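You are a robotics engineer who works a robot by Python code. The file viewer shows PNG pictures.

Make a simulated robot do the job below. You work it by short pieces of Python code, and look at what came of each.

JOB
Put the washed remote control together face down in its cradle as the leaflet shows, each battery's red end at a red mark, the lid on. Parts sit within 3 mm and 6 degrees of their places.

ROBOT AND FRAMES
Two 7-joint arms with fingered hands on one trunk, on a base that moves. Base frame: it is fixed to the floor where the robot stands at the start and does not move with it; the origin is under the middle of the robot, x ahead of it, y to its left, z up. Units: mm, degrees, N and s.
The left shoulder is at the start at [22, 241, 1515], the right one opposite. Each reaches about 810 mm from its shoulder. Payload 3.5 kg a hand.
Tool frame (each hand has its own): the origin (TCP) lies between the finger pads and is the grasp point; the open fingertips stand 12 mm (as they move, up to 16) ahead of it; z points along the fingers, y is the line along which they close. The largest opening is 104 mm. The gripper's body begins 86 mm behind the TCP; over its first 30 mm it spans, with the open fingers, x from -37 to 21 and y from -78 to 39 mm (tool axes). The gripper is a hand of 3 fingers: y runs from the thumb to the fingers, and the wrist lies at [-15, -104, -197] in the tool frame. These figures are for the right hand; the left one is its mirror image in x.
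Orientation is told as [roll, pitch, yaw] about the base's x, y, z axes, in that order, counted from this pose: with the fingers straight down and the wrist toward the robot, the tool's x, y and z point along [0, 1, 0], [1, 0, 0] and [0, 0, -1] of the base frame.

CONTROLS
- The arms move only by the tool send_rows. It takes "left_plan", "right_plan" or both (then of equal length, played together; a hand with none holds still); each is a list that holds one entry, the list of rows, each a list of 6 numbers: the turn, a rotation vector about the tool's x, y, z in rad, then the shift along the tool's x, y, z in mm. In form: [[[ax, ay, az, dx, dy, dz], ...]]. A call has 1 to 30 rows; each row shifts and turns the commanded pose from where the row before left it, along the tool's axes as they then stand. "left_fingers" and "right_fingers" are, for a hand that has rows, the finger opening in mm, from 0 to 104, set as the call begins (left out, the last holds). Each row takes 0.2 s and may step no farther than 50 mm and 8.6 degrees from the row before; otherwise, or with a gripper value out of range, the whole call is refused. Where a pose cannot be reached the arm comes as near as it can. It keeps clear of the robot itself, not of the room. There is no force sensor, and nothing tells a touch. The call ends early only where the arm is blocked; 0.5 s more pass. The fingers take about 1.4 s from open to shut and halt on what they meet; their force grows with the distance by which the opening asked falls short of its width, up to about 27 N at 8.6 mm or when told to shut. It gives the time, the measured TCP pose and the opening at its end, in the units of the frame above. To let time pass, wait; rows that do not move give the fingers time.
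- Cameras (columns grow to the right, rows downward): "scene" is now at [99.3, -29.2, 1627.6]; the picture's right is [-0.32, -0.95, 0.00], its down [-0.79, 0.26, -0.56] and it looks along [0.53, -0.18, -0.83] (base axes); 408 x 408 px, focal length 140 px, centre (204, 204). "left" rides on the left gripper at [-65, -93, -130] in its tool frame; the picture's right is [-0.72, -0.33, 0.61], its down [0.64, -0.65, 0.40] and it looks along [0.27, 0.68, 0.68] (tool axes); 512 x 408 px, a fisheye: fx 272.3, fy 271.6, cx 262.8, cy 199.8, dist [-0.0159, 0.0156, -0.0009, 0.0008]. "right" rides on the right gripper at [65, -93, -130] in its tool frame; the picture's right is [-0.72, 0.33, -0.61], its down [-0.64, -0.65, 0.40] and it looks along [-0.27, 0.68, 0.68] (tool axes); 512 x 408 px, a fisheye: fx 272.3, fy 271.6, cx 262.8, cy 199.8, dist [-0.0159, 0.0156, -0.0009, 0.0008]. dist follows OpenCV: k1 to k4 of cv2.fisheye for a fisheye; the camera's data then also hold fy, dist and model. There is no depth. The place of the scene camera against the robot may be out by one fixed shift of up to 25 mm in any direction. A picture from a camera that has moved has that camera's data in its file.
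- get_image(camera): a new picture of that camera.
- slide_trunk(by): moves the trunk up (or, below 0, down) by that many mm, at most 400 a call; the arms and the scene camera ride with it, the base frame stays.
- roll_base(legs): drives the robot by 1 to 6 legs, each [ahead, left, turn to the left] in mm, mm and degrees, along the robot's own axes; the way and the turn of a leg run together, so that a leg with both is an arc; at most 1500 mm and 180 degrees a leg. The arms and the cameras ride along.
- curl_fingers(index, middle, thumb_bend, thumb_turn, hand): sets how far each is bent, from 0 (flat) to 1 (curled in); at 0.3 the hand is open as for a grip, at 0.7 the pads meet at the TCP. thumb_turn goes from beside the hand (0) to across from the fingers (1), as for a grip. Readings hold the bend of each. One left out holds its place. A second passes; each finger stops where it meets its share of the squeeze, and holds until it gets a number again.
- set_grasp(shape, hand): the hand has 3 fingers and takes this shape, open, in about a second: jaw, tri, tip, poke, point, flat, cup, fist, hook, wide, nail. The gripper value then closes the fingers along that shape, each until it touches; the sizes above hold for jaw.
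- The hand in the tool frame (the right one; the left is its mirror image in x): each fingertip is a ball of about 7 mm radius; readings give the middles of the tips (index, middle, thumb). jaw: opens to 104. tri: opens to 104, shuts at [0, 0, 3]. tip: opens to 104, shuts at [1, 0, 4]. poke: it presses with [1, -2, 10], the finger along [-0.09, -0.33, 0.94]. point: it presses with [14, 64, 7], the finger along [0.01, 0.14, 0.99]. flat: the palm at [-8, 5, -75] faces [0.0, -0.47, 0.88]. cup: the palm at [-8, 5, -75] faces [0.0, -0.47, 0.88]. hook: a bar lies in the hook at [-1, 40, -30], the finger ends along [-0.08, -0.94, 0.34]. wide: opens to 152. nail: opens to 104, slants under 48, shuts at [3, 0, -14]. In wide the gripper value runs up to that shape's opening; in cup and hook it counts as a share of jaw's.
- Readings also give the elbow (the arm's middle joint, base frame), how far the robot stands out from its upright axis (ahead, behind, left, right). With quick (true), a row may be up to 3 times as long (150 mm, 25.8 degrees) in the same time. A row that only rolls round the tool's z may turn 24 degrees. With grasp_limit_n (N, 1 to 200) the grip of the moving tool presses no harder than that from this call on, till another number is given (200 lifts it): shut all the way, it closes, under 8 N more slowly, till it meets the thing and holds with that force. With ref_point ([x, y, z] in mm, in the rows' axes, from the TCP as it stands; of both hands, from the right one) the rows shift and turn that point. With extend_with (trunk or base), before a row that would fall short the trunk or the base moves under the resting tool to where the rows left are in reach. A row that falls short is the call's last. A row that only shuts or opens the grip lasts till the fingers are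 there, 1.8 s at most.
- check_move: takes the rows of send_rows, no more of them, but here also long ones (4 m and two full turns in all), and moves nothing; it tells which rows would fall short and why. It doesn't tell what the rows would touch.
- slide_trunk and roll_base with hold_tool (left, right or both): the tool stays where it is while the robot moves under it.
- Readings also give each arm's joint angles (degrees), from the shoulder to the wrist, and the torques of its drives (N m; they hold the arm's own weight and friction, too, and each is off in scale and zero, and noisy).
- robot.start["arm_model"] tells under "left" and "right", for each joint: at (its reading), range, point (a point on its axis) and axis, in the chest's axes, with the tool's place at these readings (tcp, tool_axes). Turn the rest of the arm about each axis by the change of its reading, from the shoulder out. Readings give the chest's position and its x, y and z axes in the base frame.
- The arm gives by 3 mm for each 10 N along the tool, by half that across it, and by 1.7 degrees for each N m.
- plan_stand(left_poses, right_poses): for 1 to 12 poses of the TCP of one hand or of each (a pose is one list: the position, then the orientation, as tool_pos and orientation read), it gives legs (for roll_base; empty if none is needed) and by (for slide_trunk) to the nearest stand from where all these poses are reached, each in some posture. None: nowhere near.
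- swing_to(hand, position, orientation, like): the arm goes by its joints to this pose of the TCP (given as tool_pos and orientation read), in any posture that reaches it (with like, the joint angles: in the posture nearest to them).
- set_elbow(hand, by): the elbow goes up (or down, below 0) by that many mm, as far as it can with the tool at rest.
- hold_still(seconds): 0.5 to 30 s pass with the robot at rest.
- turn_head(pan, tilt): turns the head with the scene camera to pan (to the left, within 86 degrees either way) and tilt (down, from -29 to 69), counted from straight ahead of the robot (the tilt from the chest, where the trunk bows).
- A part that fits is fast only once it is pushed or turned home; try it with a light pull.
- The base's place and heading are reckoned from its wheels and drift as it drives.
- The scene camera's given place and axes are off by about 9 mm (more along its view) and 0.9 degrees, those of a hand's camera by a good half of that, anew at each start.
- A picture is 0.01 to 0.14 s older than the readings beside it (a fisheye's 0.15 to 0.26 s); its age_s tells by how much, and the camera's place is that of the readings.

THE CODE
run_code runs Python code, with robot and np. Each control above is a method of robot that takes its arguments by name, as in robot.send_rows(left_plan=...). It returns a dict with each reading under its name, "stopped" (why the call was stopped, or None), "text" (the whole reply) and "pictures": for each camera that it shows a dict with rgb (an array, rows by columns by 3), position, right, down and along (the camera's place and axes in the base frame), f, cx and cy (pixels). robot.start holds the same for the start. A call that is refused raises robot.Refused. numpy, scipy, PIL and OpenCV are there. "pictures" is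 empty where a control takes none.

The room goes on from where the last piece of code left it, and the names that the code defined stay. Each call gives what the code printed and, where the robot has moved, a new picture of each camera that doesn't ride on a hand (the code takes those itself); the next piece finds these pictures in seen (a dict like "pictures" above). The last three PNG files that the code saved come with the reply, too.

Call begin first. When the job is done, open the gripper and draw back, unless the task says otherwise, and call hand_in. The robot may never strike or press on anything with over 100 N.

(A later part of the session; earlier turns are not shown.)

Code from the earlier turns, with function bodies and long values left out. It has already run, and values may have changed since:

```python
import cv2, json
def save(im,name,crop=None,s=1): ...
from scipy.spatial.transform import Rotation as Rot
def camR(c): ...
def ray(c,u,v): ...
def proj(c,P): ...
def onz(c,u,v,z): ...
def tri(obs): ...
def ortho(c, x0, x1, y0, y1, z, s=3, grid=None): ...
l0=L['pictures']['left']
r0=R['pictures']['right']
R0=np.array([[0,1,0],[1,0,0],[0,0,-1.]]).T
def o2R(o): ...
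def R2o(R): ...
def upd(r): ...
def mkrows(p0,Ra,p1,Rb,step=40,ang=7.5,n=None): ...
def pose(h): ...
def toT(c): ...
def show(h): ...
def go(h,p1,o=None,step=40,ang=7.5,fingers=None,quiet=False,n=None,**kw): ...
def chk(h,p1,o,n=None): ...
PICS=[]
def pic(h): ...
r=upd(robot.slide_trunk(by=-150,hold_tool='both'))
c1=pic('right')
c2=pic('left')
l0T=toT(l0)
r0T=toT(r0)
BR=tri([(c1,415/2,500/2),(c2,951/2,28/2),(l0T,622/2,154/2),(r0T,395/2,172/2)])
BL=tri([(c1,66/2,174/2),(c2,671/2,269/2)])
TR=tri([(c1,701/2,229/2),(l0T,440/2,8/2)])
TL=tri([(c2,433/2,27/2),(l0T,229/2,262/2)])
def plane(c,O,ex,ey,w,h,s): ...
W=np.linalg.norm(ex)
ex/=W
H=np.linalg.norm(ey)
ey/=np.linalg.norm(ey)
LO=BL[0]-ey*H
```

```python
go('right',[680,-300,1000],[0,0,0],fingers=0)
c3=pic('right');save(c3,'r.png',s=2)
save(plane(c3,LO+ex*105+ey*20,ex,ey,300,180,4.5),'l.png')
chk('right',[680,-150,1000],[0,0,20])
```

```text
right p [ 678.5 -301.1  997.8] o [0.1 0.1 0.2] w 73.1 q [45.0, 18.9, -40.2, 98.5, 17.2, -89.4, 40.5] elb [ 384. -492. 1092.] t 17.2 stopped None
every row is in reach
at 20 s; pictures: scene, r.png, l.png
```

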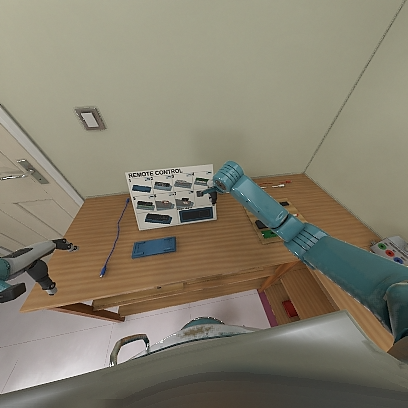

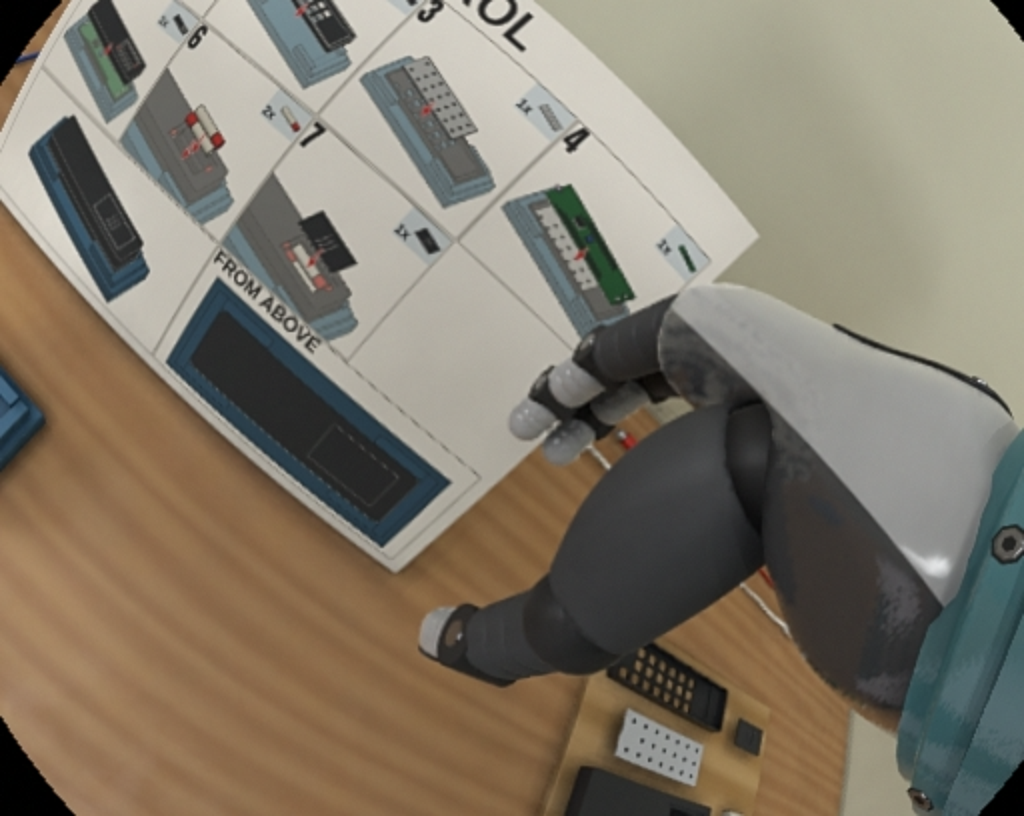

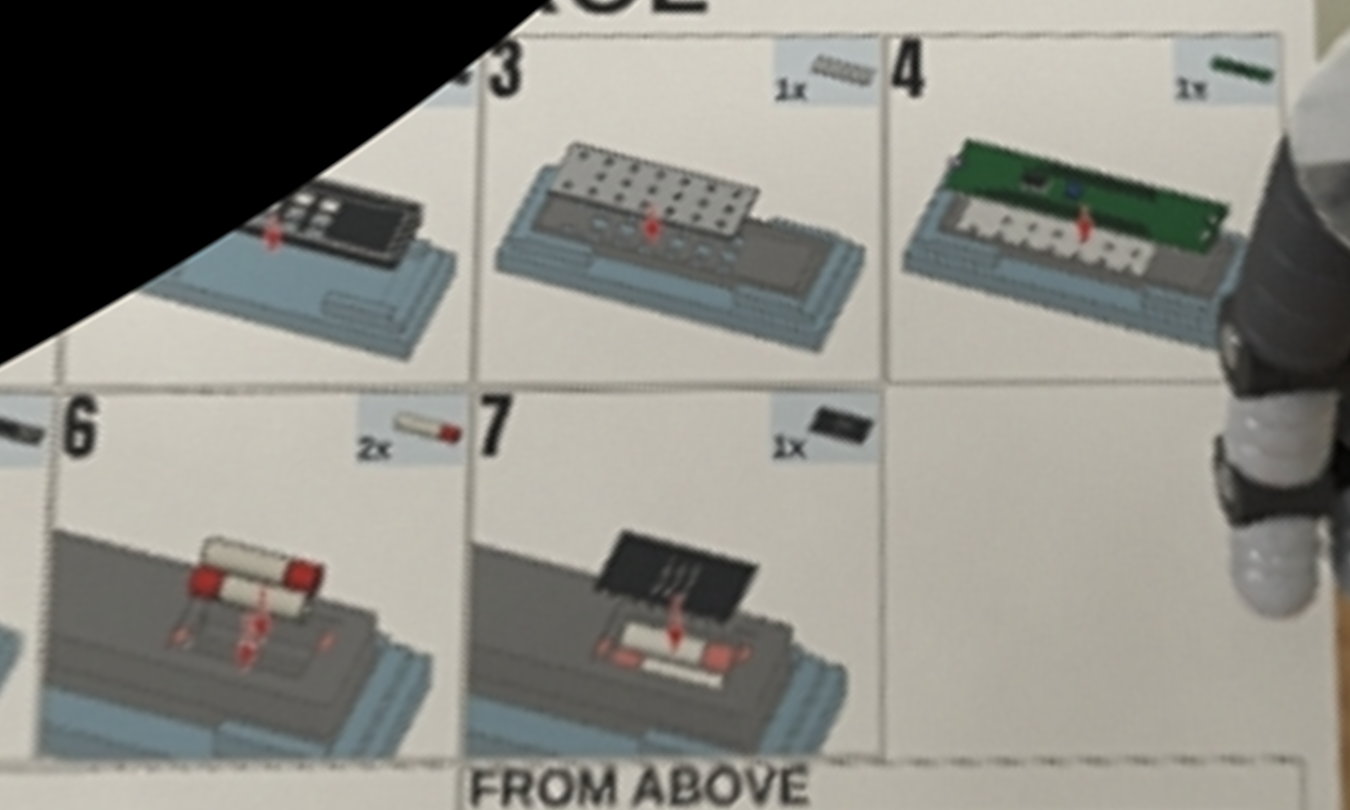

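```python
go('right',[710,-170,1000],[0,0,15])
robot.hold_still(seconds=0.5)
c4=pic('right');save(c4,'r.png',s=2)
save(plane(c4,LO+ex*0+ey*20,ex,ey,300,260,4),'l.png')
```

```text
right p [ 710.7 -174.  1002.3] o [-0.3 -0.2 14.6] w 0.1 q [54.7, 2.3, -46.5, 76.9, 18.2, -79.6, 31.6] elb [ 423. -402. 1119.] t 21.1 stopped None
at 22 s; pictures: scene, r.png, l.png
```

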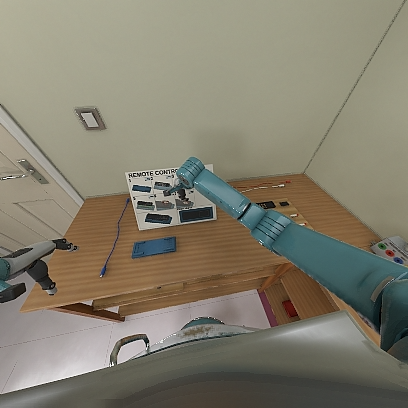

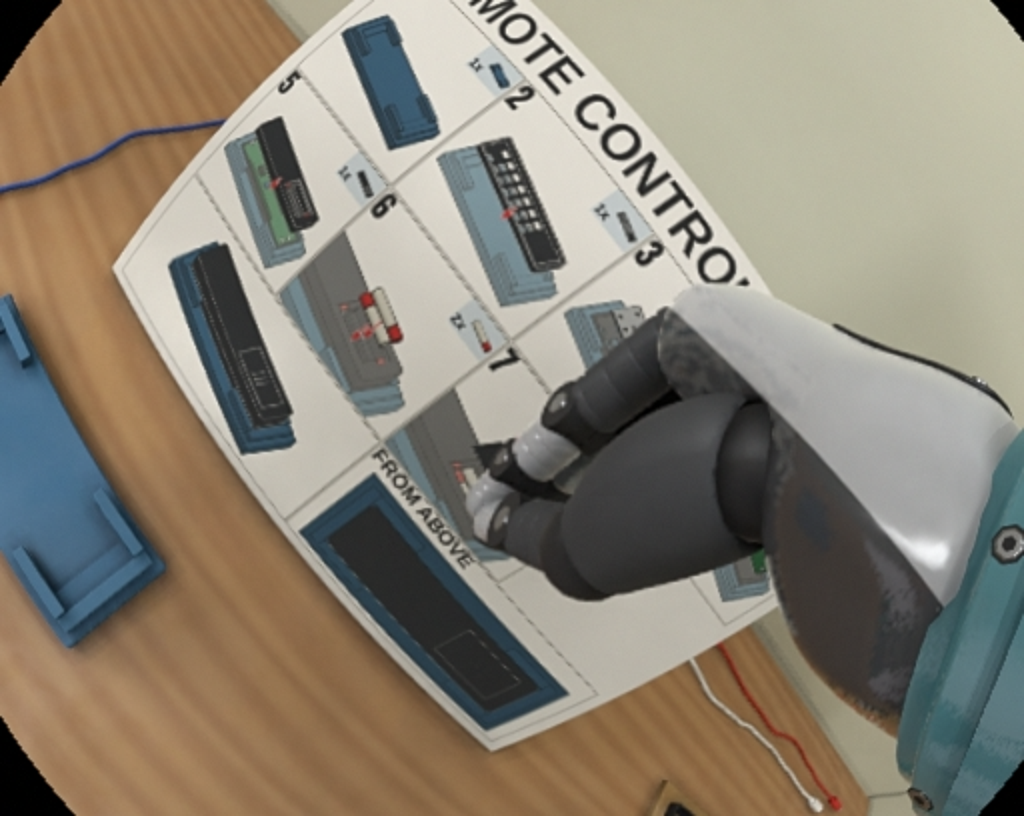

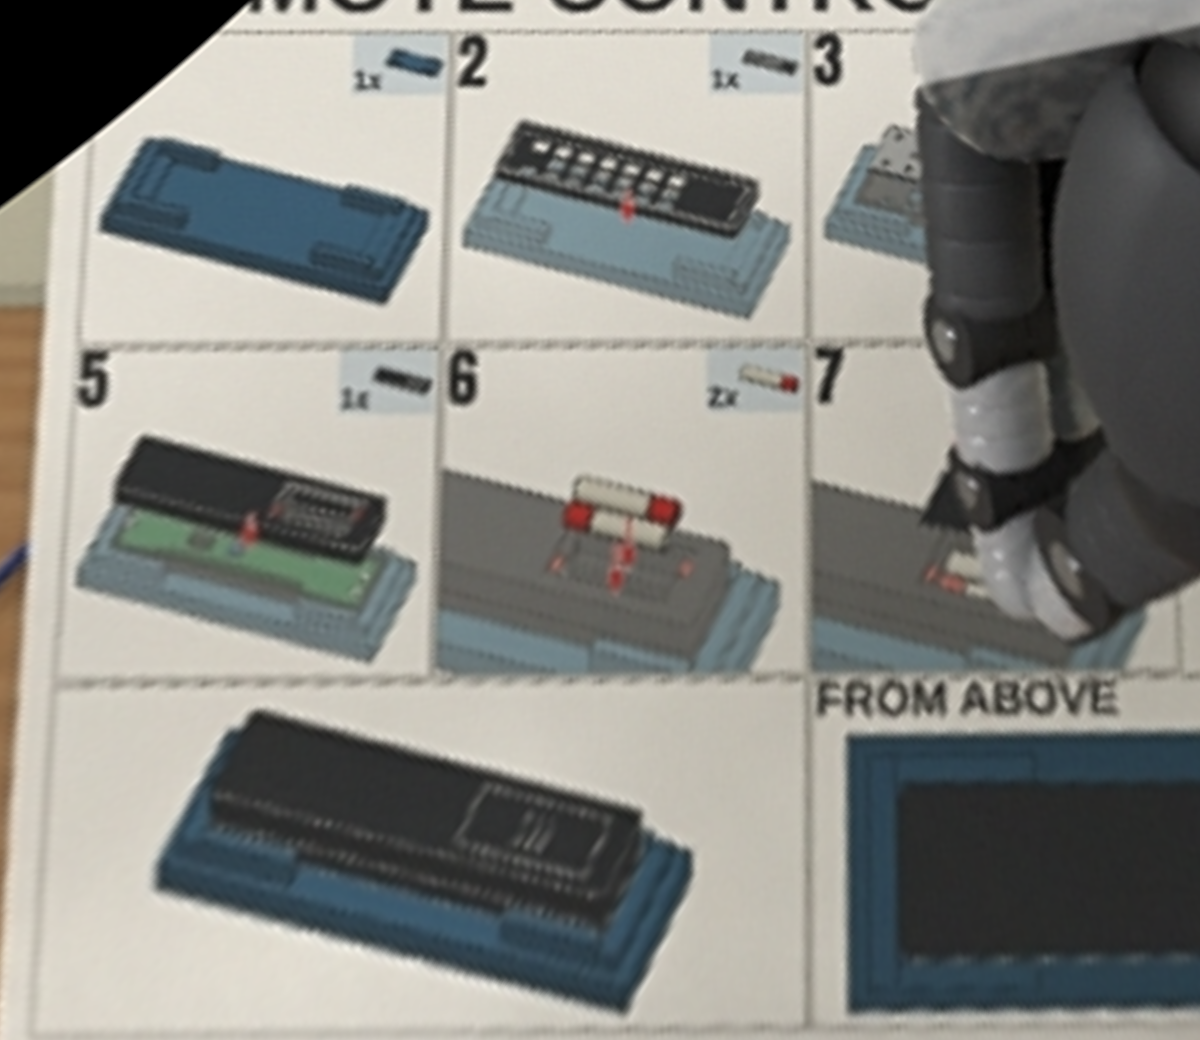

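```python
go('right',[640,-300,1000],[0,0,0])
go('right',[660,-600,980],[0,0,0],fingers=104)
go('left',[600,220,980],[0,0,0])
r=upd(robot.slide_trunk(by=-120,hold_tool='both'));print(r['text'])
c5=pic('right');save(c5,'r.png',s=2)
```

```text
right p [ 642.3 -297.8 1001. ] o [ 0.   0.  -0.1] w 0.1 q [40.8, 20.7, -40.1, 108.0, 15.7, -94.2, 43.3] elb [ 367. -501. 1079.] t 22.8 stopped None
right p [ 659.9 -596.   978.1] o [0.  0.1 0. ] w 97.7 q [28.7, 52.3, -17.0, 91.6, 48.1, -65.8, 12.7] elb [ 278. -643. 1134.] t 25.1 stopped None
left p [598.2 216.2 982.4] o [ 0.  -0.1 -0.3] w 103.9 q [16.2, 61.8, -16.2, 111.1, 46.3, -64.7, 29.0] elb [ 235.  335. 1153.] t 26.9 stopped None
time: 29.8
left_tool_pos: [546.9, 327.8, 982.1]
left_orientation: [0.0, -0.1, 10.9]
left_width: 103.9
left_shape: jaw
left_bend: [0.3, 0.3, 0.3, 0.97]
left_fingertips: [[-5.7, 58.1, 2.9], [11.4, 59.4, 4.6], [0.1, -59.2, 2.4]]
left_joint angles: [24.7, 72.7, -5.0, 122.3, 61.3, -77.2, 33.0]
left_joint torques: [6.59, 8.53, 5.29, 0.7, -0.27, 0.55, 0.06]
left_elbow: [185.9, 401.1, 1094.6]
right_tool_pos: [761.7, -459.0, 978.1]
right_orientation: [-0.1, 0.1, 11.0]
right_width: 97.7
right_shape: jaw
right_bend: [0.3, 0.3, 0.34, 0.98]
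right_fingertips: [[5.4, 58.1, 3.5], [-10.9, 59.4, 3.7], [-0.1, -59.7, 0.2]]
right_joint angles: [39.7, 61.0, -11.5, 103.9, 57.3, -81.4, 17.9]
right_joint torques: [7.49, 7.19, 4.88, 1.24, -0.17, 0.49, 0.19]
right_elbow: [425.8, -598.9, 1060.8]
trunk travel left (down, up): [-271.0, 483.0]
robot x, y, heading: [159.6, -143.4, 11.0]
stands out: [605.0, 240.0, 601.0, 574.0]
chest position: [215.0, -130.5, 1178.4]
chest axes: [[0.9705, 0.1881, -0.1506], [-0.1903, 0.9817, 0.0], [0.1479, 0.0287, 0.9886]]
head pan, tilt: [-10.0, 45.0]
at 31 s; pictures: scene, r.png
```

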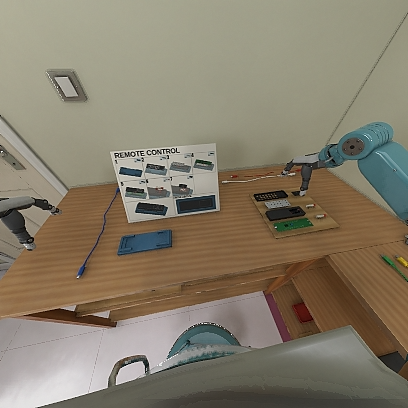

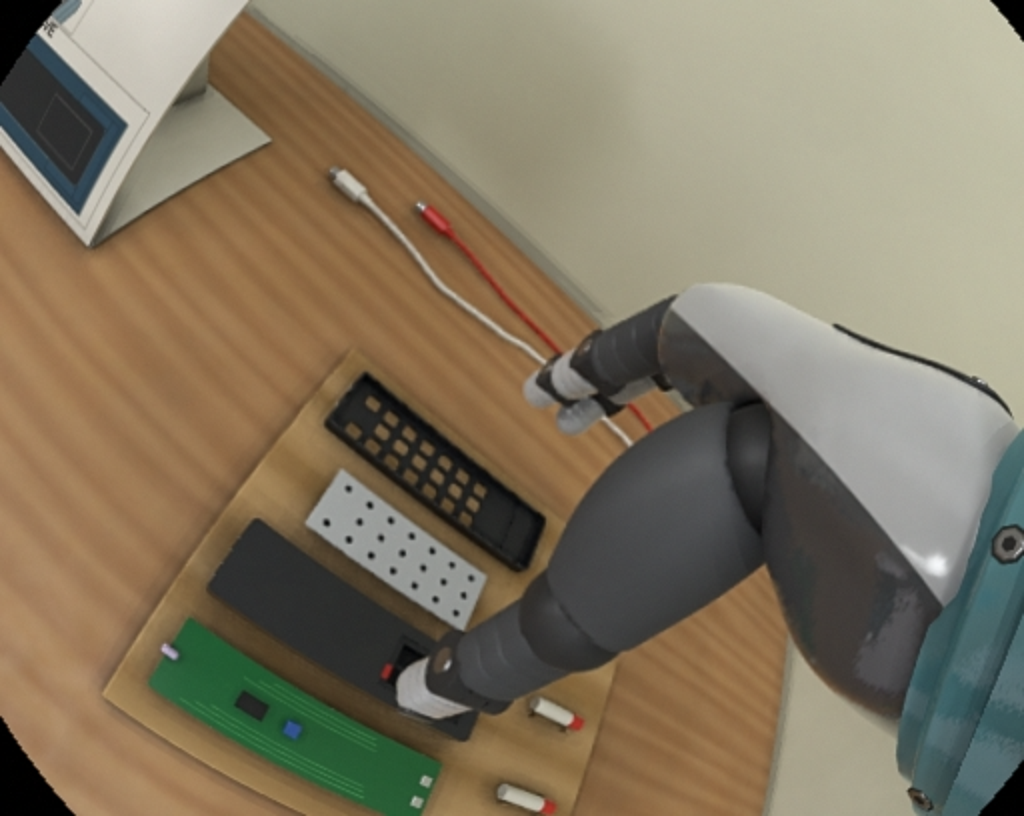

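```python
def shot(h,p,o,**kw):
    go(h,p,o,**kw);upd(robot.hold_still(seconds=0.5));return pic(h)
TR_=[c5]
for p,o in [([690,-700,930],[0,0,0]),([700,-780,920],[0,0,-20]),([600,-740,910],[0,0,-10])]:
    TR_.append(shot('right',p,o))
for i,n in zip((1,2,3),'slr'): save(TR_[i],n+'.png',s=2)
```

```text
right p [ 689.4 -699.1  929.2] o [0.1 0.1 0. ] w 97.7 q [43.0, 58.9, -11.9, 77.1, 61.3, -70.8, -5.3] elb [ 316. -666. 1055.] t 33.9 stopped None
right p [ 697.8 -778.9  918.9] o [  0.2   0.3 -19.8] w 97.7 q [49.9, 56.8, -13.6, 62.4, 50.2, -67.6, 3.7] elb [ 335. -659. 1064.] t 37.0 stopped None
right p [ 601.2 -742.2  911.2] o [ -0.1  -0.3 -10.6] w 97.7 q [3.1, 66.9, 17.9, 93.0, 62.9, -65.0, 6.8] elb [ 223. -694. 1060.] t 40.2 stopped None
at 42 s; pictures: scene, s.png, l.png, r.png
```

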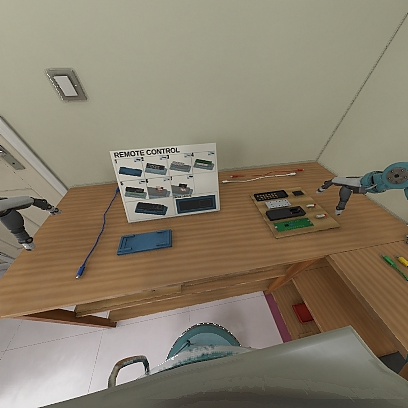

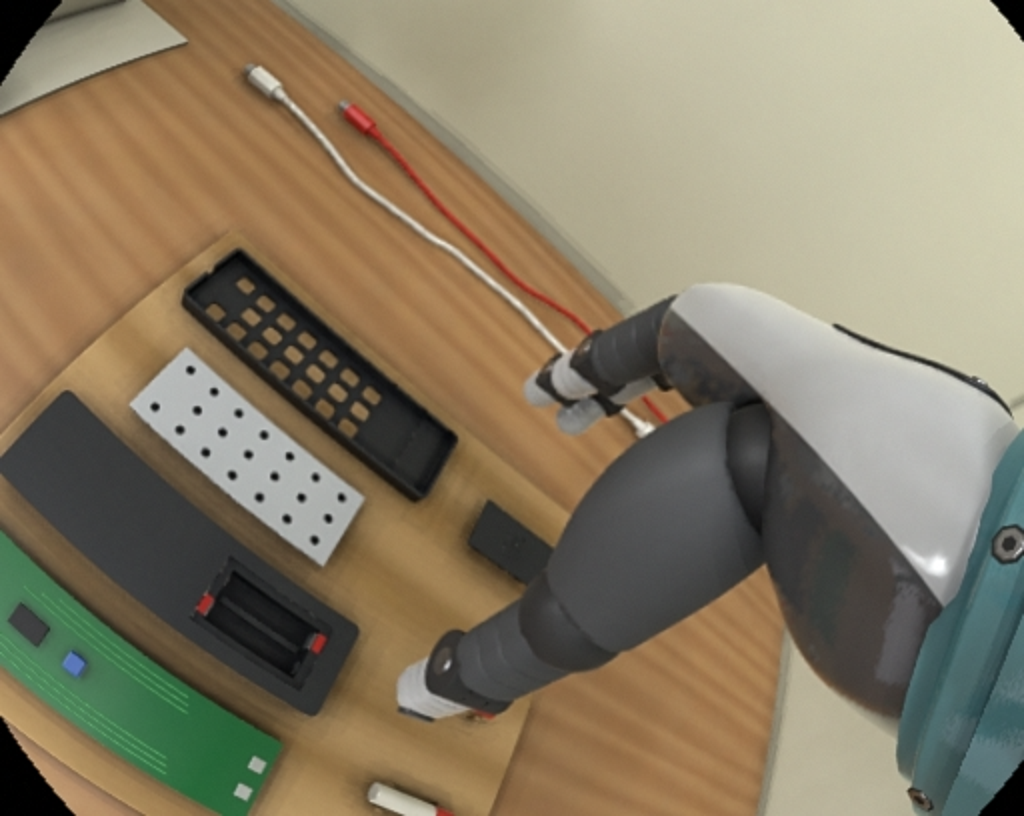

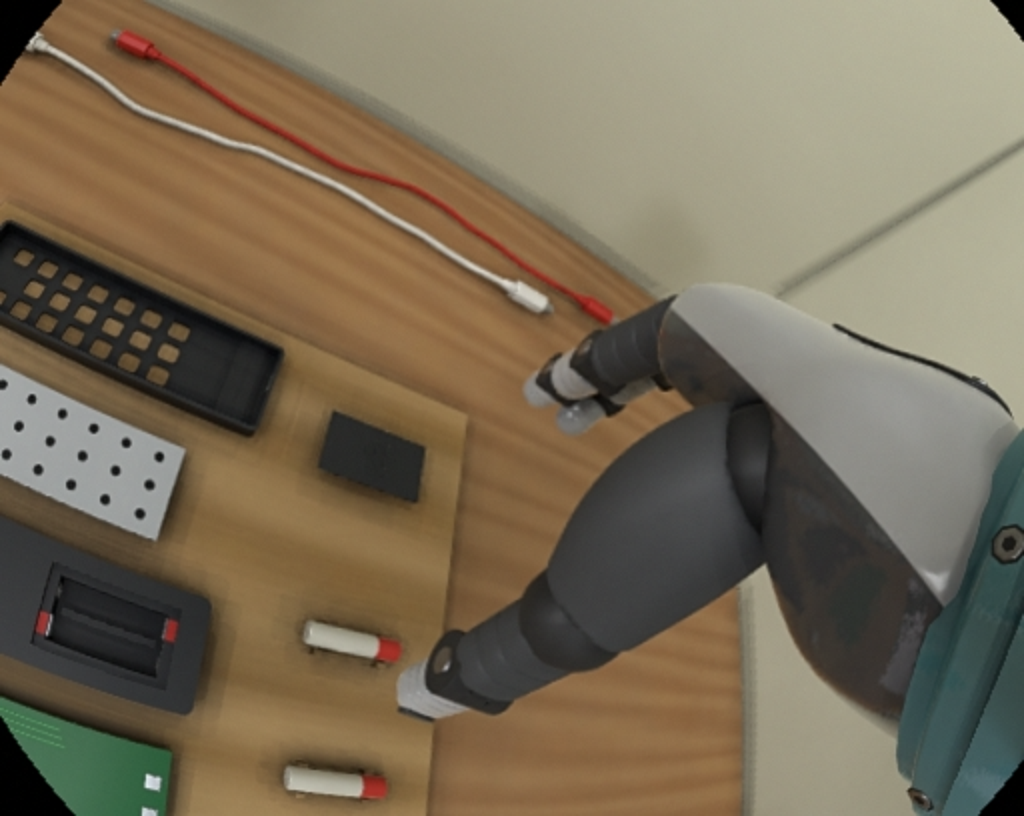

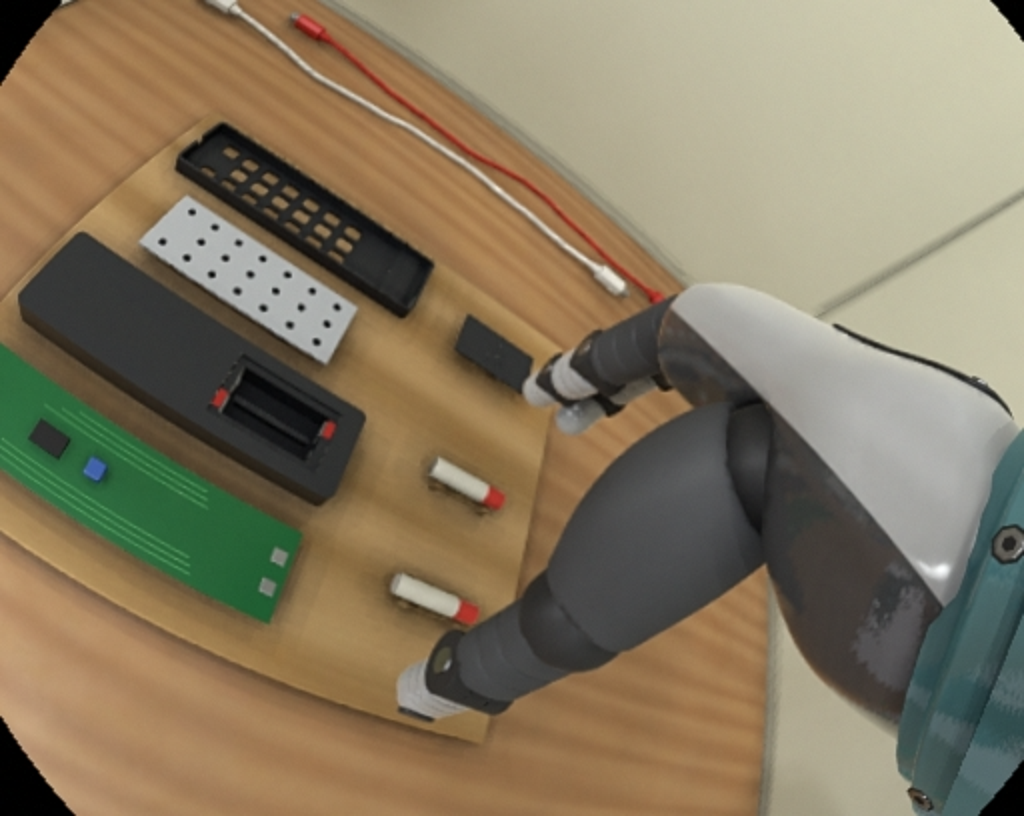

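```python
for p,o in [([640,-650,900],[0,0,-30]),([720,-620,900],[0,0,25]),([700,-560,920],[-20,0,0]),([700,-720,900],[15,10,-10]),([600,-640,910],[0,-25,0]),([760,-640,900],[0,0,0])]:
    chk('right',p,o)
```

```text
every row is in reach
every row is in reach
every row is in reach
every row is in reach
every row is in reach
every row is in reach
at 47 s; pictures: scene
```

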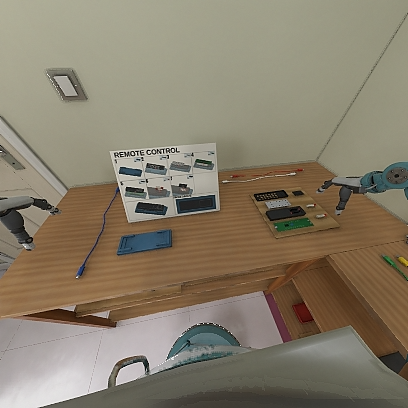

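```python
for p,o in [([640,-680,910],[0,0,-30]),([720,-650,910],[0,0,25]),([700,-640,920],[-20,0,0]),([700,-720,915],[15,10,-10]),([640,-680,920],[0,-25,0]),([760,-680,905],[0,0,0])]:
    TR_.append(shot('right',p,o))
save(np.vstack([np.hstack([c['rgb'] for c in TR_[4:7]]),np.hstack([c['rgb'] for c in TR_[7:10]])]),'r.png')
```

```text
right p [ 640.5 -679.6  908.6] o [  0.1   0.3 -29.7] w 97.7 q [24.4, 61.6, -4.8, 101.0, 40.4, -78.3, 41.1] elb [ 274. -676. 1038.] t 49.9 stopped None
right p [ 717.7 -648.8  910.8] o [ 0.2  0.  25. ] w 97.7 q [53.7, 50.8, -17.6, 64.2, 70.8, -74.6, -34.8] elb [ 365. -637. 1056.] t 53.9 stopped None
right p [ 700.7 -638.8  918.9] o [-20.3  -0.3  -0.2] w 97.7 q [44.0, 54.1, -23.6, 95.4, 33.5, -77.0, 11.1] elb [ 334. -647. 1038.] t 57.4 stopped None
right p [ 699.9 -718.7  917.2] o [ 15.    9.9 -10. ] w 97.7 q [60.4, 50.9, -13.3, 49.0, 60.5, -79.6, -7.7] elb [ 375. -641. 1073.] t 61.1 stopped None
right p [ 639.3 -679.9  919.3] o [ -0.2 -25.2  -0. ] w 97.7 q [-5.0, 52.9, 24.6, 104.3, 59.5, -42.2, -4.0] elb [ 189. -661. 1000.] t 64.7 stopped None
right p [ 757.1 -677.4  902.5] o [ 0.   0.1 -0.1] w 97.7 q [58.5, 46.3, -20.3, 57.9, 53.2, -67.2, -11.3] elb [ 388. -619. 1056.] t 68.2 stopped None
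at 70 s; pictures: scene, r.png
```

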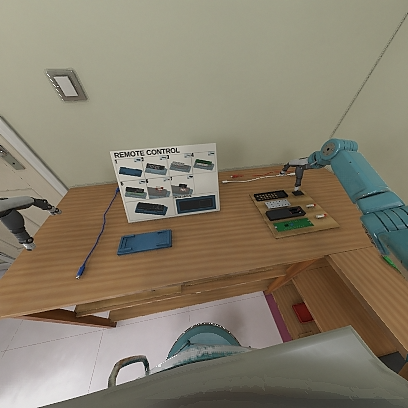

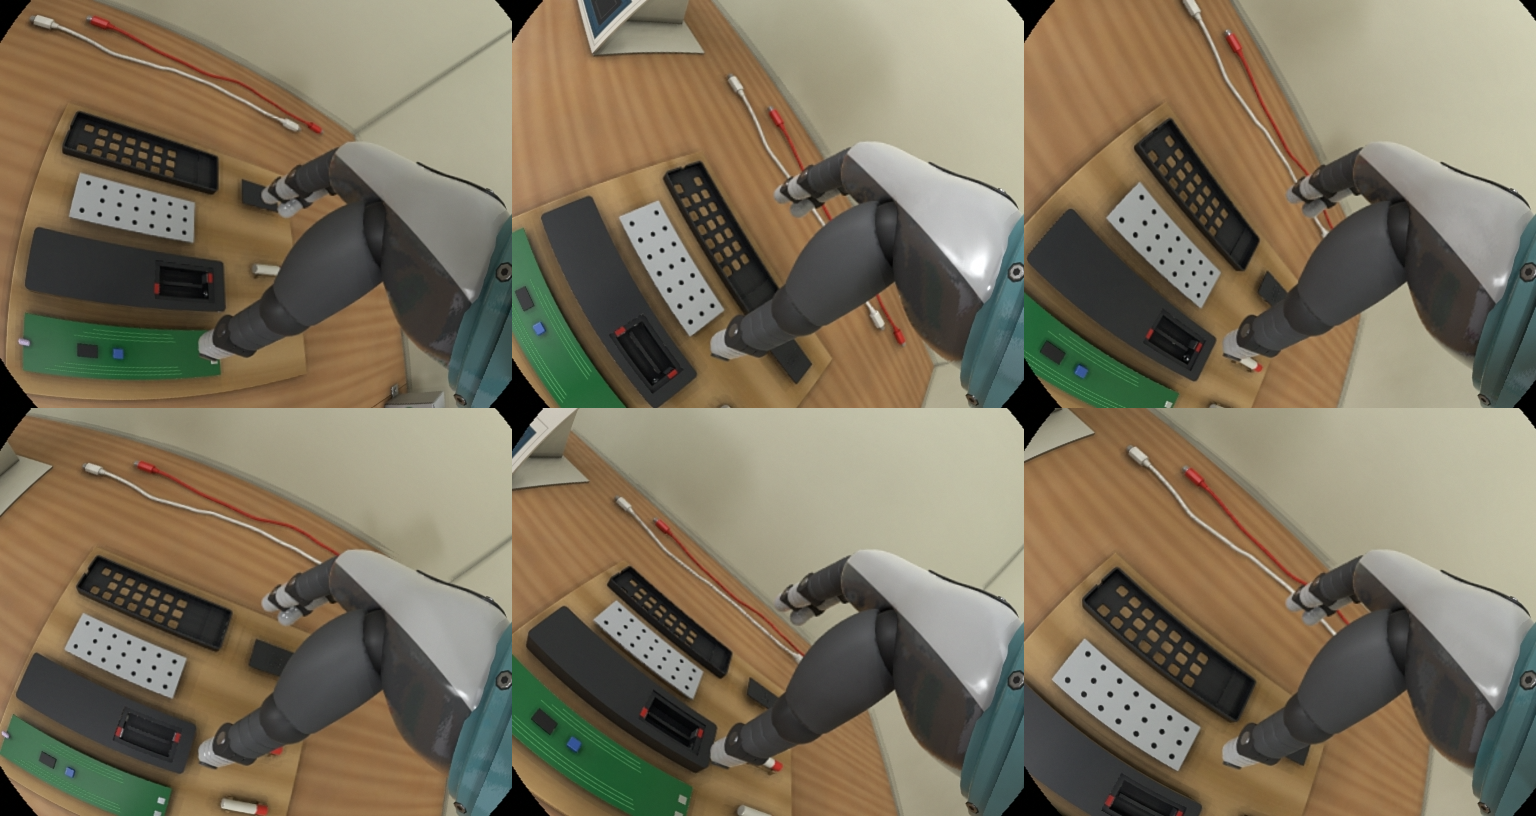

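```python
from scipy.optimize import least_squares
from scipy import ndimage as ndi
def dots(c):
    a=np.asarray(c['rgb']).astype(float);g=a.mean(2);sat=a.max(2)-a.min(2)
    m=(g>120)&(sat<28)
    lab,n=ndi.label(m);best=None
    for i in range(1,n+1):
        mm=lab==i
        if mm.sum()<800 or mm.sum()>14000: continue
        f=ndi.binary_fill_holes(mm);hl,hn=ndi.label(f&~mm)
        out=[]
        for j in range(1,hn+1):
            h=hl==j
            if 3<=h.sum()<=90 and g[h].min()<95:
                d=ndi.binary_dilation(h,iterations=2);bg=np.median(g[ndi.binary_dilation(h,iterations=3)&~d])
                w=np.clip(bg-g-8,0,None)*d;yy,xx=np.nonzero(d);ww=w[yy,xx];out.append(((xx*ww).sum()/ww.sum(),(yy*ww).sum()/ww.sum()))
        if best is None or len(out)>len(best): best=out
    return np.array(best)
D=[dots(c) for c in TR_];print([len(d) for d in D])
# rough z of mat
print(tri([(TR_[1],190/2,370/2),(TR_[3],192/2,212/2),(TR_[0],348/2,488/2)]))
print(tri([(TR_[1],314/2,540/2),(TR_[3],315/2,342/2),(TR_[0],457/2,613/2),(TR_[2],140/2,513/2)]))
```

```text
[20, 20, 15, 20, 20, 20, 20, 20, 20, 20]
(array([ 705.45010672, -570.39184922,  815.29246049]), [array([-0.4, -0.6]), array([-0.5,  0.7]), array([ 0.8, -0.1])])
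(array([ 678.55506121, -667.01220766,  817.93622736]), [array([-1.1, -0.7]), array([0.2, 0.1]), array([0.4, 0.1]), array([0.5, 0.3])])
at 70 s; pictures: none, as the robot has not moved
```

```python
CAL={'right':np.zeros(6),'left':np.zeros(6)}
def cal(c,x=None,dx=None):
    if 'raw' in c: c=c['raw']
    if x is None: x=CAL[c['cam']]
    d=dict(c);d['raw']=c;Rc=camR(c)
    pos=c['position']+Rc@x[3:6];Rn=Rc@Rot.from_rotvec(x[:3]).as_matrix()
    if dx is not None:
        pos=pos+dx[3:6];Rn=Rot.from_rotvec(dx[:3]).as_matrix()@Rn
    d['position']=pos;d['right'],d['down'],d['along']=Rn.T
    return d
P0=np.array([onz(TR_[1],u,v,816.5) for u,v in D[1]])
obs=[]
for i,(c,d) in enumerate(zip(TR_,D)):
    Q=np.array([onz(c,u,v,816.5) for u,v in d])
    for q,uv in zip(Q,d):
        e=np.linalg.norm(P0-q,axis=1);j=e.argmin()
        if e[j]<6: obs.append((i,j,uv))
print(len(obs))
oi=np.array([o[0] for o in obs]);oj=np.array([o[1] for o in obs]);ouv=np.array([o[2] for o in obs])
def res(x,per=True):
    P=np.c_[x[7:47].reshape(20,2),np.full(20,x[6])];out=[]
    for i,c in enumerate(TR_):
        dx=x[47+6*i:53+6*i] if per else None
        out.append(((proj(cal(c,x[:6],dx),P[oj[oi==i]])-ouv[oi==i])/0.15).ravel())
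        if per: out.append(dx/np.array([.0012]*3+[.3]*3))
    out.append(x[:6]/np.array([.01]*3+[4]*3))
    return np.concatenate(out)
x0=np.r_[np.zeros(6),816.5,P0[:,:2].ravel(),np.zeros(60)]
s=least_squares(res,x0,x_scale='jac');x=s.x
cov=np.linalg.inv(s.jac.T@s.jac);print(np.degrees(x[:3]),x[3:7],np.sqrt(np.diag(cov))[:7],s.cost)
print(np.c_[np.degrees(x[47:].reshape(-1,6)[:,:3]),x[47:].reshape(-1,6)[:,3:]].round(2))
for i,c in enumerate(TR_):
    P=np.c_[x[7:47].reshape(20,2),np.full(20,x[6])];e=proj(cal(c,x[:6]),P[oj[oi==i]])-ouv[oi==i];print(i,e.mean(0).round(2),e.std(0).round(2))
print(x[7:47].reshape(20,2).round(1))
for c in TR_[:4]:
    p,Rr=c['tool'];print((Rr.T@(c['position']-p)).round(1),(Rr.T@c['along']).round(4))
```

```text
195
[-0.06078012  0.29189458 -0.06387296] [  3.19239216  -5.13050158   2.17402209 819.5934752 ] [0.001898   0.00167974 0.00194968 0.76724909 0.66594242 0.72951881
 0.66792855] 48.784691067827765
[[-0.15 -0.03 -0.04 -0.05 -0.42  0.3 ]
 [ 0.03  0.03  0.01 -0.04  0.15 -0.15]
 [ 0.05 -0.11 -0.05  0.48  0.16  0.13]
 [ 0.05  0.06  0.02 -0.51  0.1   0.24]
 [ 0.06  0.05 -0.03  0.01  0.06 -0.42]
 [ 0.07 -0.14  0.06  0.28  0.36  0.93]
 [ 0.03  0.03  0.04  0.16 -0.32 -0.65]
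 [-0.03  0.05 -0.04 -0.09  0.03 -0.5 ]
 [-0.02  0.06  0.02 -0.15 -0.01 -0.17]
 [-0.03  0.01  0.02 -0.09 -0.11  0.29]]
0 [1.1 0.5] [0.06 0.07]
1 [-0.4  -0.02] [0.04 0.03]
2 [ 0.09 -1.29] [0.07 0.06]
3 [-0.65  0.2 ] [0.09 0.08]
4 [-0.44  0.38] [0.09 0.04]
5 [ 0.73 -1.42] [0.09 0.13]
6 [-0.24  0.02] [0.1  0.15]
7 [0.1  0.48] [0.1  0.04]
8 [-0.28  0.41] [0.05 0.04]
9 [0.17 0.26] [0.09 0.04]
[[ 710.8 -571.8]
 [ 711.  -587.9]
 [ 684.7 -572.1]
 [ 697.9 -588. ]
 [ 711.1 -603.9]
 [ 684.8 -588.1]
 [ 698.  -604.1]
 [ 711.2 -620.1]
 [ 684.9 -604.2]
 [ 698.1 -620.2]
 [ 711.3 -636.1]
 [ 685.  -620.3]
 [ 698.3 -636.3]
 [ 711.4 -652.2]
 [ 685.2 -636.4]
 [ 711.6 -668.3]
 [ 698.4 -652.3]
 [ 685.3 -652.5]
 [ 698.5 -668.4]
 [ 685.4 -668.6]]
[  66.4  -95.6 -129.6] [-0.2678  0.6832  0.6794]
[  65.1  -95.2 -130.1] [-0.2687  0.684   0.6782]
[  65.   -95.5 -130.3] [-0.2698  0.6837  0.678 ]
[  64.1  -95.4 -129.6] [-0.2695  0.6846  0.6773]
at 70 s; pictures: none, as the robot has not moved
```

```python
xA=x.copy()
def nominal(cs):
    t=np.mean([c['tool'][1].T@(c['position']-c['tool'][0]) for c in cs],0)
    Rm=Rot.from_matrix([c['tool'][1].T@camR(c) for c in cs]).mean().as_matrix();return t,Rm
tN,RN=nominal(TR_);print(tN,RN.T)
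for c in TR_:
    p,Rr=c['tool'];print((Rr.T@(c['position']-p)-tN).round(2),np.degrees(Rot.from_matrix(Rr.T@camR(c)@RN.T).as_rotvec()).round(2))
def viatool(c):
    d=dict(c);p,Rr=c['tool'];d['position']=p+Rr@tN;d['right'],d['down'],d['along']=(Rr@RN).T;return d
keep=TR_;TR_=[viatool(c) for c in keep]
s=least_squares(res,x0,x_scale='jac');x=s.x
print(np.degrees(x[:3]),x[3:7],s.cost)
print(np.c_[np.degrees(x[47:].reshape(-1,6)[:,:3]),x[47:].reshape(-1,6)[:,3:]].round(2))
print(x[7:47].reshape(20,2).round(1)[[0,2,15,19]])
TR_=keep
for i in range(3):
    c=pic('right');print(c['position'].round(2),c['along'].round(4));upd(robot.hold_still(seconds=.5));print(pose('right')[0].round(2),R2o(pose('right')[1]).round(2))
print(robot.get_image(camera='right').keys())
```

```text
[  65.2470935   -94.67450114 -130.09206678] [[-0.71915471  0.3259603  -0.61365005]
 [-0.64069996 -0.65286792  0.40406316]
 [-0.26892388  0.68374949  0.67835579]]
[ 1.14 -0.89  0.44] [0.04 0.12 0.02]
[-0.15 -0.53 -0.06] [-0.03  0.04  0.01]
[-0.21 -0.84 -0.16] [-0.01 -0.04  0.04]
[-1.18 -0.75  0.53] [-0.06 -0.08 -0.03]
[-0.67 -1.03 -1.72] [ 0.01 -0.06 -0.02]
[0.13 0.71 2.92] [-0.01  0.03  0.05]
[ 0.17  0.81 -1.92] [ 0.05 -0.05 -0.04]
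[-0.62  0.59 -0.29] [ 0.01  0.02 -0.11]
[1.97 0.39 0.17] [ 0.   -0.1   0.05]
[-0.6   1.56  0.08] [-0.01  0.12  0.01]
[-0.1485796   0.26308798  0.02343029] [  4.46489884  -3.4026904    5.04054435 820.28835736] 47.24922233825593
[[-0.06  0.09 -0.06 -0.34 -0.25 -0.08]
 [ 0.04  0.09 -0.   -0.36  0.14 -0.09]
 [ 0.12 -0.04 -0.04  0.18  0.49  0.13]
 [-0.05  0.05  0.02 -0.38 -0.18  0.12]
 [-0.06 -0.04 -0.04 -0.06 -0.18  0.63]
 [ 0.05  0.05  0.01  0.    0.22 -0.75]
 [-0.04 -0.04  0.06  0.3  -0.17 -0.02]
 [-0.08 -0.05 -0.01  0.23 -0.28 -0.13]
 [ 0.06  0.01  0.11  0.14  0.62 -0.15]
 [-0.08 -0.06 -0.01  0.29 -0.41  0.33]]
[[ 710.5 -575.3]
 [ 684.7 -575.5]
 [ 711.1 -670.7]
 [ 685.2 -670.9]]
[ 664.16 -612.38 1032.5 ] [ 0.6834 -0.27   -0.6783]
[ 757.27 -677.34  902.6 ] [-0.1  0.  -0.1]
[ 664.16 -612.38 1032.5 ] [ 0.6834 -0.27   -0.6783]
[ 757.27 -677.34  902.6 ] [-0.1  0.  -0.1]
[ 664.16 -612.38 1032.5 ] [ 0.6834 -0.27   -0.6783]
[ 757.27 -677.34  902.6 ] [-0.1  0.  -0.1]
dict_keys(['stopped', 'text', 'taken', 'pictures'])
at 78 s; pictures: scene
```

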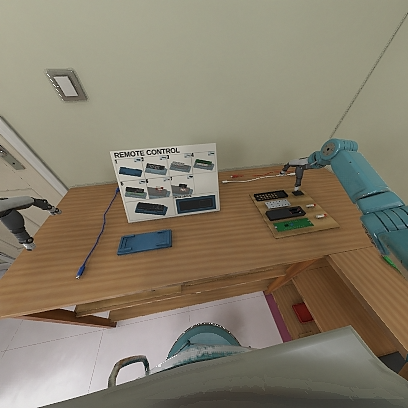

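```python
CAL['right']=xA[:6].copy();PM=np.c_[xA[7:47].reshape(20,2),np.full(20,xA[6])]
def truepos(c):
    d=dots(c);cc=cal(c);pr=proj(cc,PM);idx=[np.linalg.norm(pr-q,axis=1).argmin() for q in d]
    f=lambda y:np.r_[((proj(cal(c,None,y),PM[idx])-d)/.1).ravel(),y[:3]/.0007]
    s=least_squares(f,np.zeros(6),x_scale=[.001]*3+[1]*3);return s.x
go('right',[720,-680,905],[0,0,0]);upd(robot.hold_still(seconds=.5))
cum=np.zeros(3);ref=None
for d in [(0,0,0),(0,0,0),(0,0,0),(2,0,0),(0,2,0),(0,0,2),(0,0,10),(0,0,10),(-1,0,0),(0,-1,0),(0,0,-22),(20,0,0),(0,-20,0),(-21,19,0)]:
    upd(robot.send_rows(right_plan=[[[0,0,0,*d],[0]*6]]));cum+=R0@np.array(d)
    p1=pose('right')[0];upd(robot.hold_still(seconds=.5))
    c=pic('right');y=truepos(c);tp=c['position']+y[3:]
    if ref is None: ref=(tp,c['position'],c['tool'][0])
    print(cum,'true',(tp-ref[0]-cum).round(2),'cam',(c['position']-ref[1]-cum).round(2),'tool',(c['tool'][0]-ref[2]-cum).round(2),'tool1',(p1-ref[2]-cum).round(2),R2o(c['tool'][1]).round(1))
```

```text
right p [ 724.5 -682.1  904. ] o [-0.1  0.  -0.2] w 97.7 q [48.8, 52.2, -16.4, 70.2, 56.1, -68.1, -6.4] elb [ 351. -642. 1045.] t 80.5 stopped None
[0. 0. 0.] true [0. 0. 0.] cam [0. 0. 0.] tool [0. 0. 0.] tool1 [0. 0. 0.] [ 0.   0.1 -0.2]
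[0. 0. 0.] true [-0.    0.01 -0.02] cam [0. 0. 0.] tool [0. 0. 0.] tool1 [0. 0. 0.] [ 0.   0.1 -0.2]
[0. 0. 0.] true [-0.    0.01 -0.03] cam [0. 0. 0.] tool [0. 0. 0.] tool1 [0. 0. 0.] [ 0.   0.1 -0.2]
[0. 2. 0.] true [-0.52  1.34  0.91] cam [-0.67  1.9   1.7 ] tool [-1.16  1.99  0.8 ] tool1 [-1.2  1.8  1. ] [ 0.   0.1 -0.2]
[2. 2. 0.] true [-0.49  0.95  0.87] cam [-1.08  1.69  1.7 ] tool [-0.35  1.24  0.7 ] tool1 [-0.35  1.24  0.6 ] [ 0.   0.1 -0.2]
[ 2.  2. -2.] true [0.15 0.86 1.82] cam [0.92 1.51 2.1 ] tool [0.33 3.15 1.5 ] tool1 [0.36 3.35 1.4 ] [-0.1 -0.1 -0.2]
[  2.   2. -12.] true [0.4  0.63 2.49] cam [ 0.33 -0.52  2.9 ] tool [ 0.4  -0.12  1.4 ] tool1 [ 0.5  -0.14  1.3 ] [-0.1 -0.1 -0.2]
[  2.   2. -22.] true [0.52 0.31 2.91] cam [0.59 0.86 5.6 ] tool [-1.21  1.    3.1 ] tool1 [-1.05  0.77  3.  ] [-0.1 -0.1 -0.2]
[  2.   1. -22.] true [0.17 0.43 2.9 ] cam [0.38 0.78 4.1 ] tool [ 0.62 -0.08  2.8 ] tool1 [0.54 0.03 2.6 ] [-0.1 -0.1 -0.2]
[  1.   1. -22.] true [0.19 0.36 3.88] cam [-0.29  1.1   4.  ] tool [-0.31  1.51  4.  ] tool1 [-0.31  1.51  4.  ] [-0.1 -0.1 -0.2]
[1. 1. 0.] true [0.11 2.   1.24] cam [0.63 2.66 0.8 ] tool [0.09 3.58 1.5 ] tool1 [0.09 3.58 1.7 ] [-0.1 -0.1 -0.2]
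[ 1. 21.  0.] true [-0.5  -0.15  2.38] cam [ 1.42 -0.18  2.3 ] tool [-0.43 -0.23  1.  ] tool1 [-1.12  1.95  1.4 ] [-0.  -0.1 -0.1]
[-19.  21.   0.] true [-1.14  1.16  3.46] cam [-1.    0.31  4.6 ] tool [-1.99  1.01  3.7 ] tool1 [-2.2   0.95  3.8 ] [-0.  -0.1 -0.1]
[0. 0. 0.] true [-0.49  0.97  3.45] cam [-0.22  0.96  2.7 ] tool [-0.72  2.07  2.1 ] tool1 [-0.93  2.01  2.4 ] [ 0.   0.  -0.1]
at 122 s; pictures: scene
```

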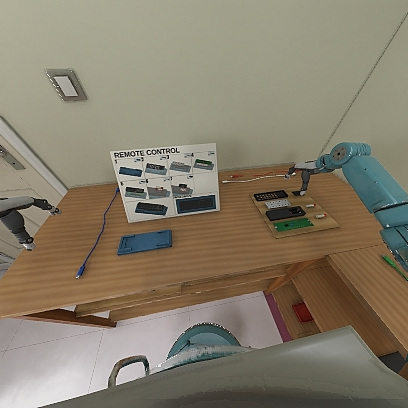

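```python
tN=np.array([65.2,-93.4,-130.2])
def avgpos(c):
    if 'avg' in c: return c
    p,Rr=c['tool'];t=tN*([1,1,1] if c['cam']=='right' else [-1,1,1])
    c['pos0']=c['position'].copy();c['position']=(c['position']+p+Rr@t)/2;c['avg']=1;return c
views=[c for c in PICS if c['cam']=='right' and c['id']>=c5['id']]
print(len(views),np.mean([c['tool'][1].T@(c['position']-c['tool'][0]) for c in views[13:]],0))
views=views[:10]+views[15:]
for c in views: avgpos(c)
def bundle(views):
    O=[]
    for i,c in enumerate(views):
        d=dots(c);pr=proj(cal(c),PM)
        for q in d:
            e=np.linalg.norm(pr-q,axis=1)
            if e.min()<5: O.append((i,e.argmin(),q))
    oi=np.array([o[0] for o in O]);oj=np.array([o[1] for o in O]);ouv=np.array([o[2] for o in O])
    def res(x):
        P=np.c_[x[7:47].reshape(20,2),np.full(20,x[6])];out=[]
        for i,c in enumerate(views):
            dx=x[47+6*i:53+6*i]
            out.append(((proj(cal(c,x[:6],dx),P[oj[oi==i]])-ouv[oi==i])/0.1).ravel())
            out.append(dx/np.array([.0006]*3+[.6]*3))
        out.append(x[:6]/np.array([.008]*3+[3.5]*3))
        return np.concatenate(out)
    s=least_squares(res,np.r_[CAL['right'],PM[0,2],PM[:,:2].ravel(),np.zeros(6*len(views))],x_scale='jac');return s
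s=bundle(views);x=s.x;cov=np.linalg.inv(s.jac.T@s.jac)
print(np.degrees(x[:3]),x[3:7],np.sqrt(np.diag(cov))[:7],s.cost)
print(np.c_[np.degrees(x[47:].reshape(-1,6)[:,:3]),x[47:].reshape(-1,6)[:,3:]].round(2))
CAL['right']=x[:6].copy();PM=np.c_[x[7:47].reshape(20,2),np.full(20,x[6])]
print(PM[[0,2,15,19]].round(2))
V=[cal(c,None,x[47+6*i:53+6*i]) for i,c in enumerate(views)]
print(tri([(V[2],467/2,415/2),(V[3],563/2,349/2)]))
print(tri([(V[0],103/2,694/2),(V[4],8,352)]))
for i,n in zip((9,4,2),'slr'): save(ortho(V[i],530,800,-830,-510,PM[0,2],3.6,20),n+'.png')
```

```text
27 [  64.69632514  -95.01939665 -129.99017672]
[-0.04437218  0.25459508 -0.12310465] [  3.46210437  -3.78088906   2.9402977  820.19432875] [0.00177403 0.00143945 0.00170185 0.96132619 0.82113481 0.9554919
 0.95104812] 92.47150475276732
[[-0.03  0.   -0.   -0.47 -1.1   0.47]
 [ 0.01  0.01 -0.   -0.35  0.26 -0.22]
 [ 0.02 -0.01 -0.03  0.77  0.72  0.42]
 [ 0.01  0.01 -0.01 -0.75 -0.04  0.39]
 [ 0.02  0.   -0.03  0.   -0.19  0.2 ]
 [ 0.   -0.01  0.02  0.33  0.65  0.19]
 [-0.01 -0.    0.02  0.54 -0.28 -0.49]
 [-0.01  0.   -0.03  0.13 -0.36 -0.68]
 [-0.    0.    0.02  0.13  0.82 -0.15]
 [-0.01 -0.    0.01  0.19 -0.5   0.46]
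 [-0.01  0.    0.04 -0.23  0.41 -0.14]
 [-0.01 -0.    0.01  0.15 -0.2  -0.44]
 [-0.    0.   -0.   -0.03 -0.1  -0.43]
 [-0.    0.01 -0.04 -0.48 -1.11  0.12]
 [ 0.02 -0.   -0.02 -0.    1.2   0.49]
 [-0.   -0.    0.01  0.77 -0.31 -1.19]
 [ 0.    0.    0.01 -0.35  0.37 -0.32]
 [-0.   -0.   -0.01  0.43 -0.62  0.09]
 [-0.01  0.    0.03 -0.25 -0.77  0.17]
 [ 0.    0.01 -0.01 -0.93  0.41  0.72]
 [-0.   -0.    0.05  0.48  0.8  -0.62]
 [-0.   -0.   -0.01 -0.08 -0.05  0.95]]
[[ 710.36 -573.36  820.19]
 [ 684.35 -573.63  820.19]
 [ 711.2  -669.24  820.19]
 [ 685.22 -669.56  820.19]]
(array([ 802.85457787, -819.94751004,  809.92068508]), [array([0.2, 0.1]), array([-0.1, -0.1])])
(array([ 546.41930577, -524.78192349,  797.4616406 ]), [array([  6. , -11.2]), array([ 0.4, 17.7])])
at 122 s; pictures: s.png, l.png, r.png
```

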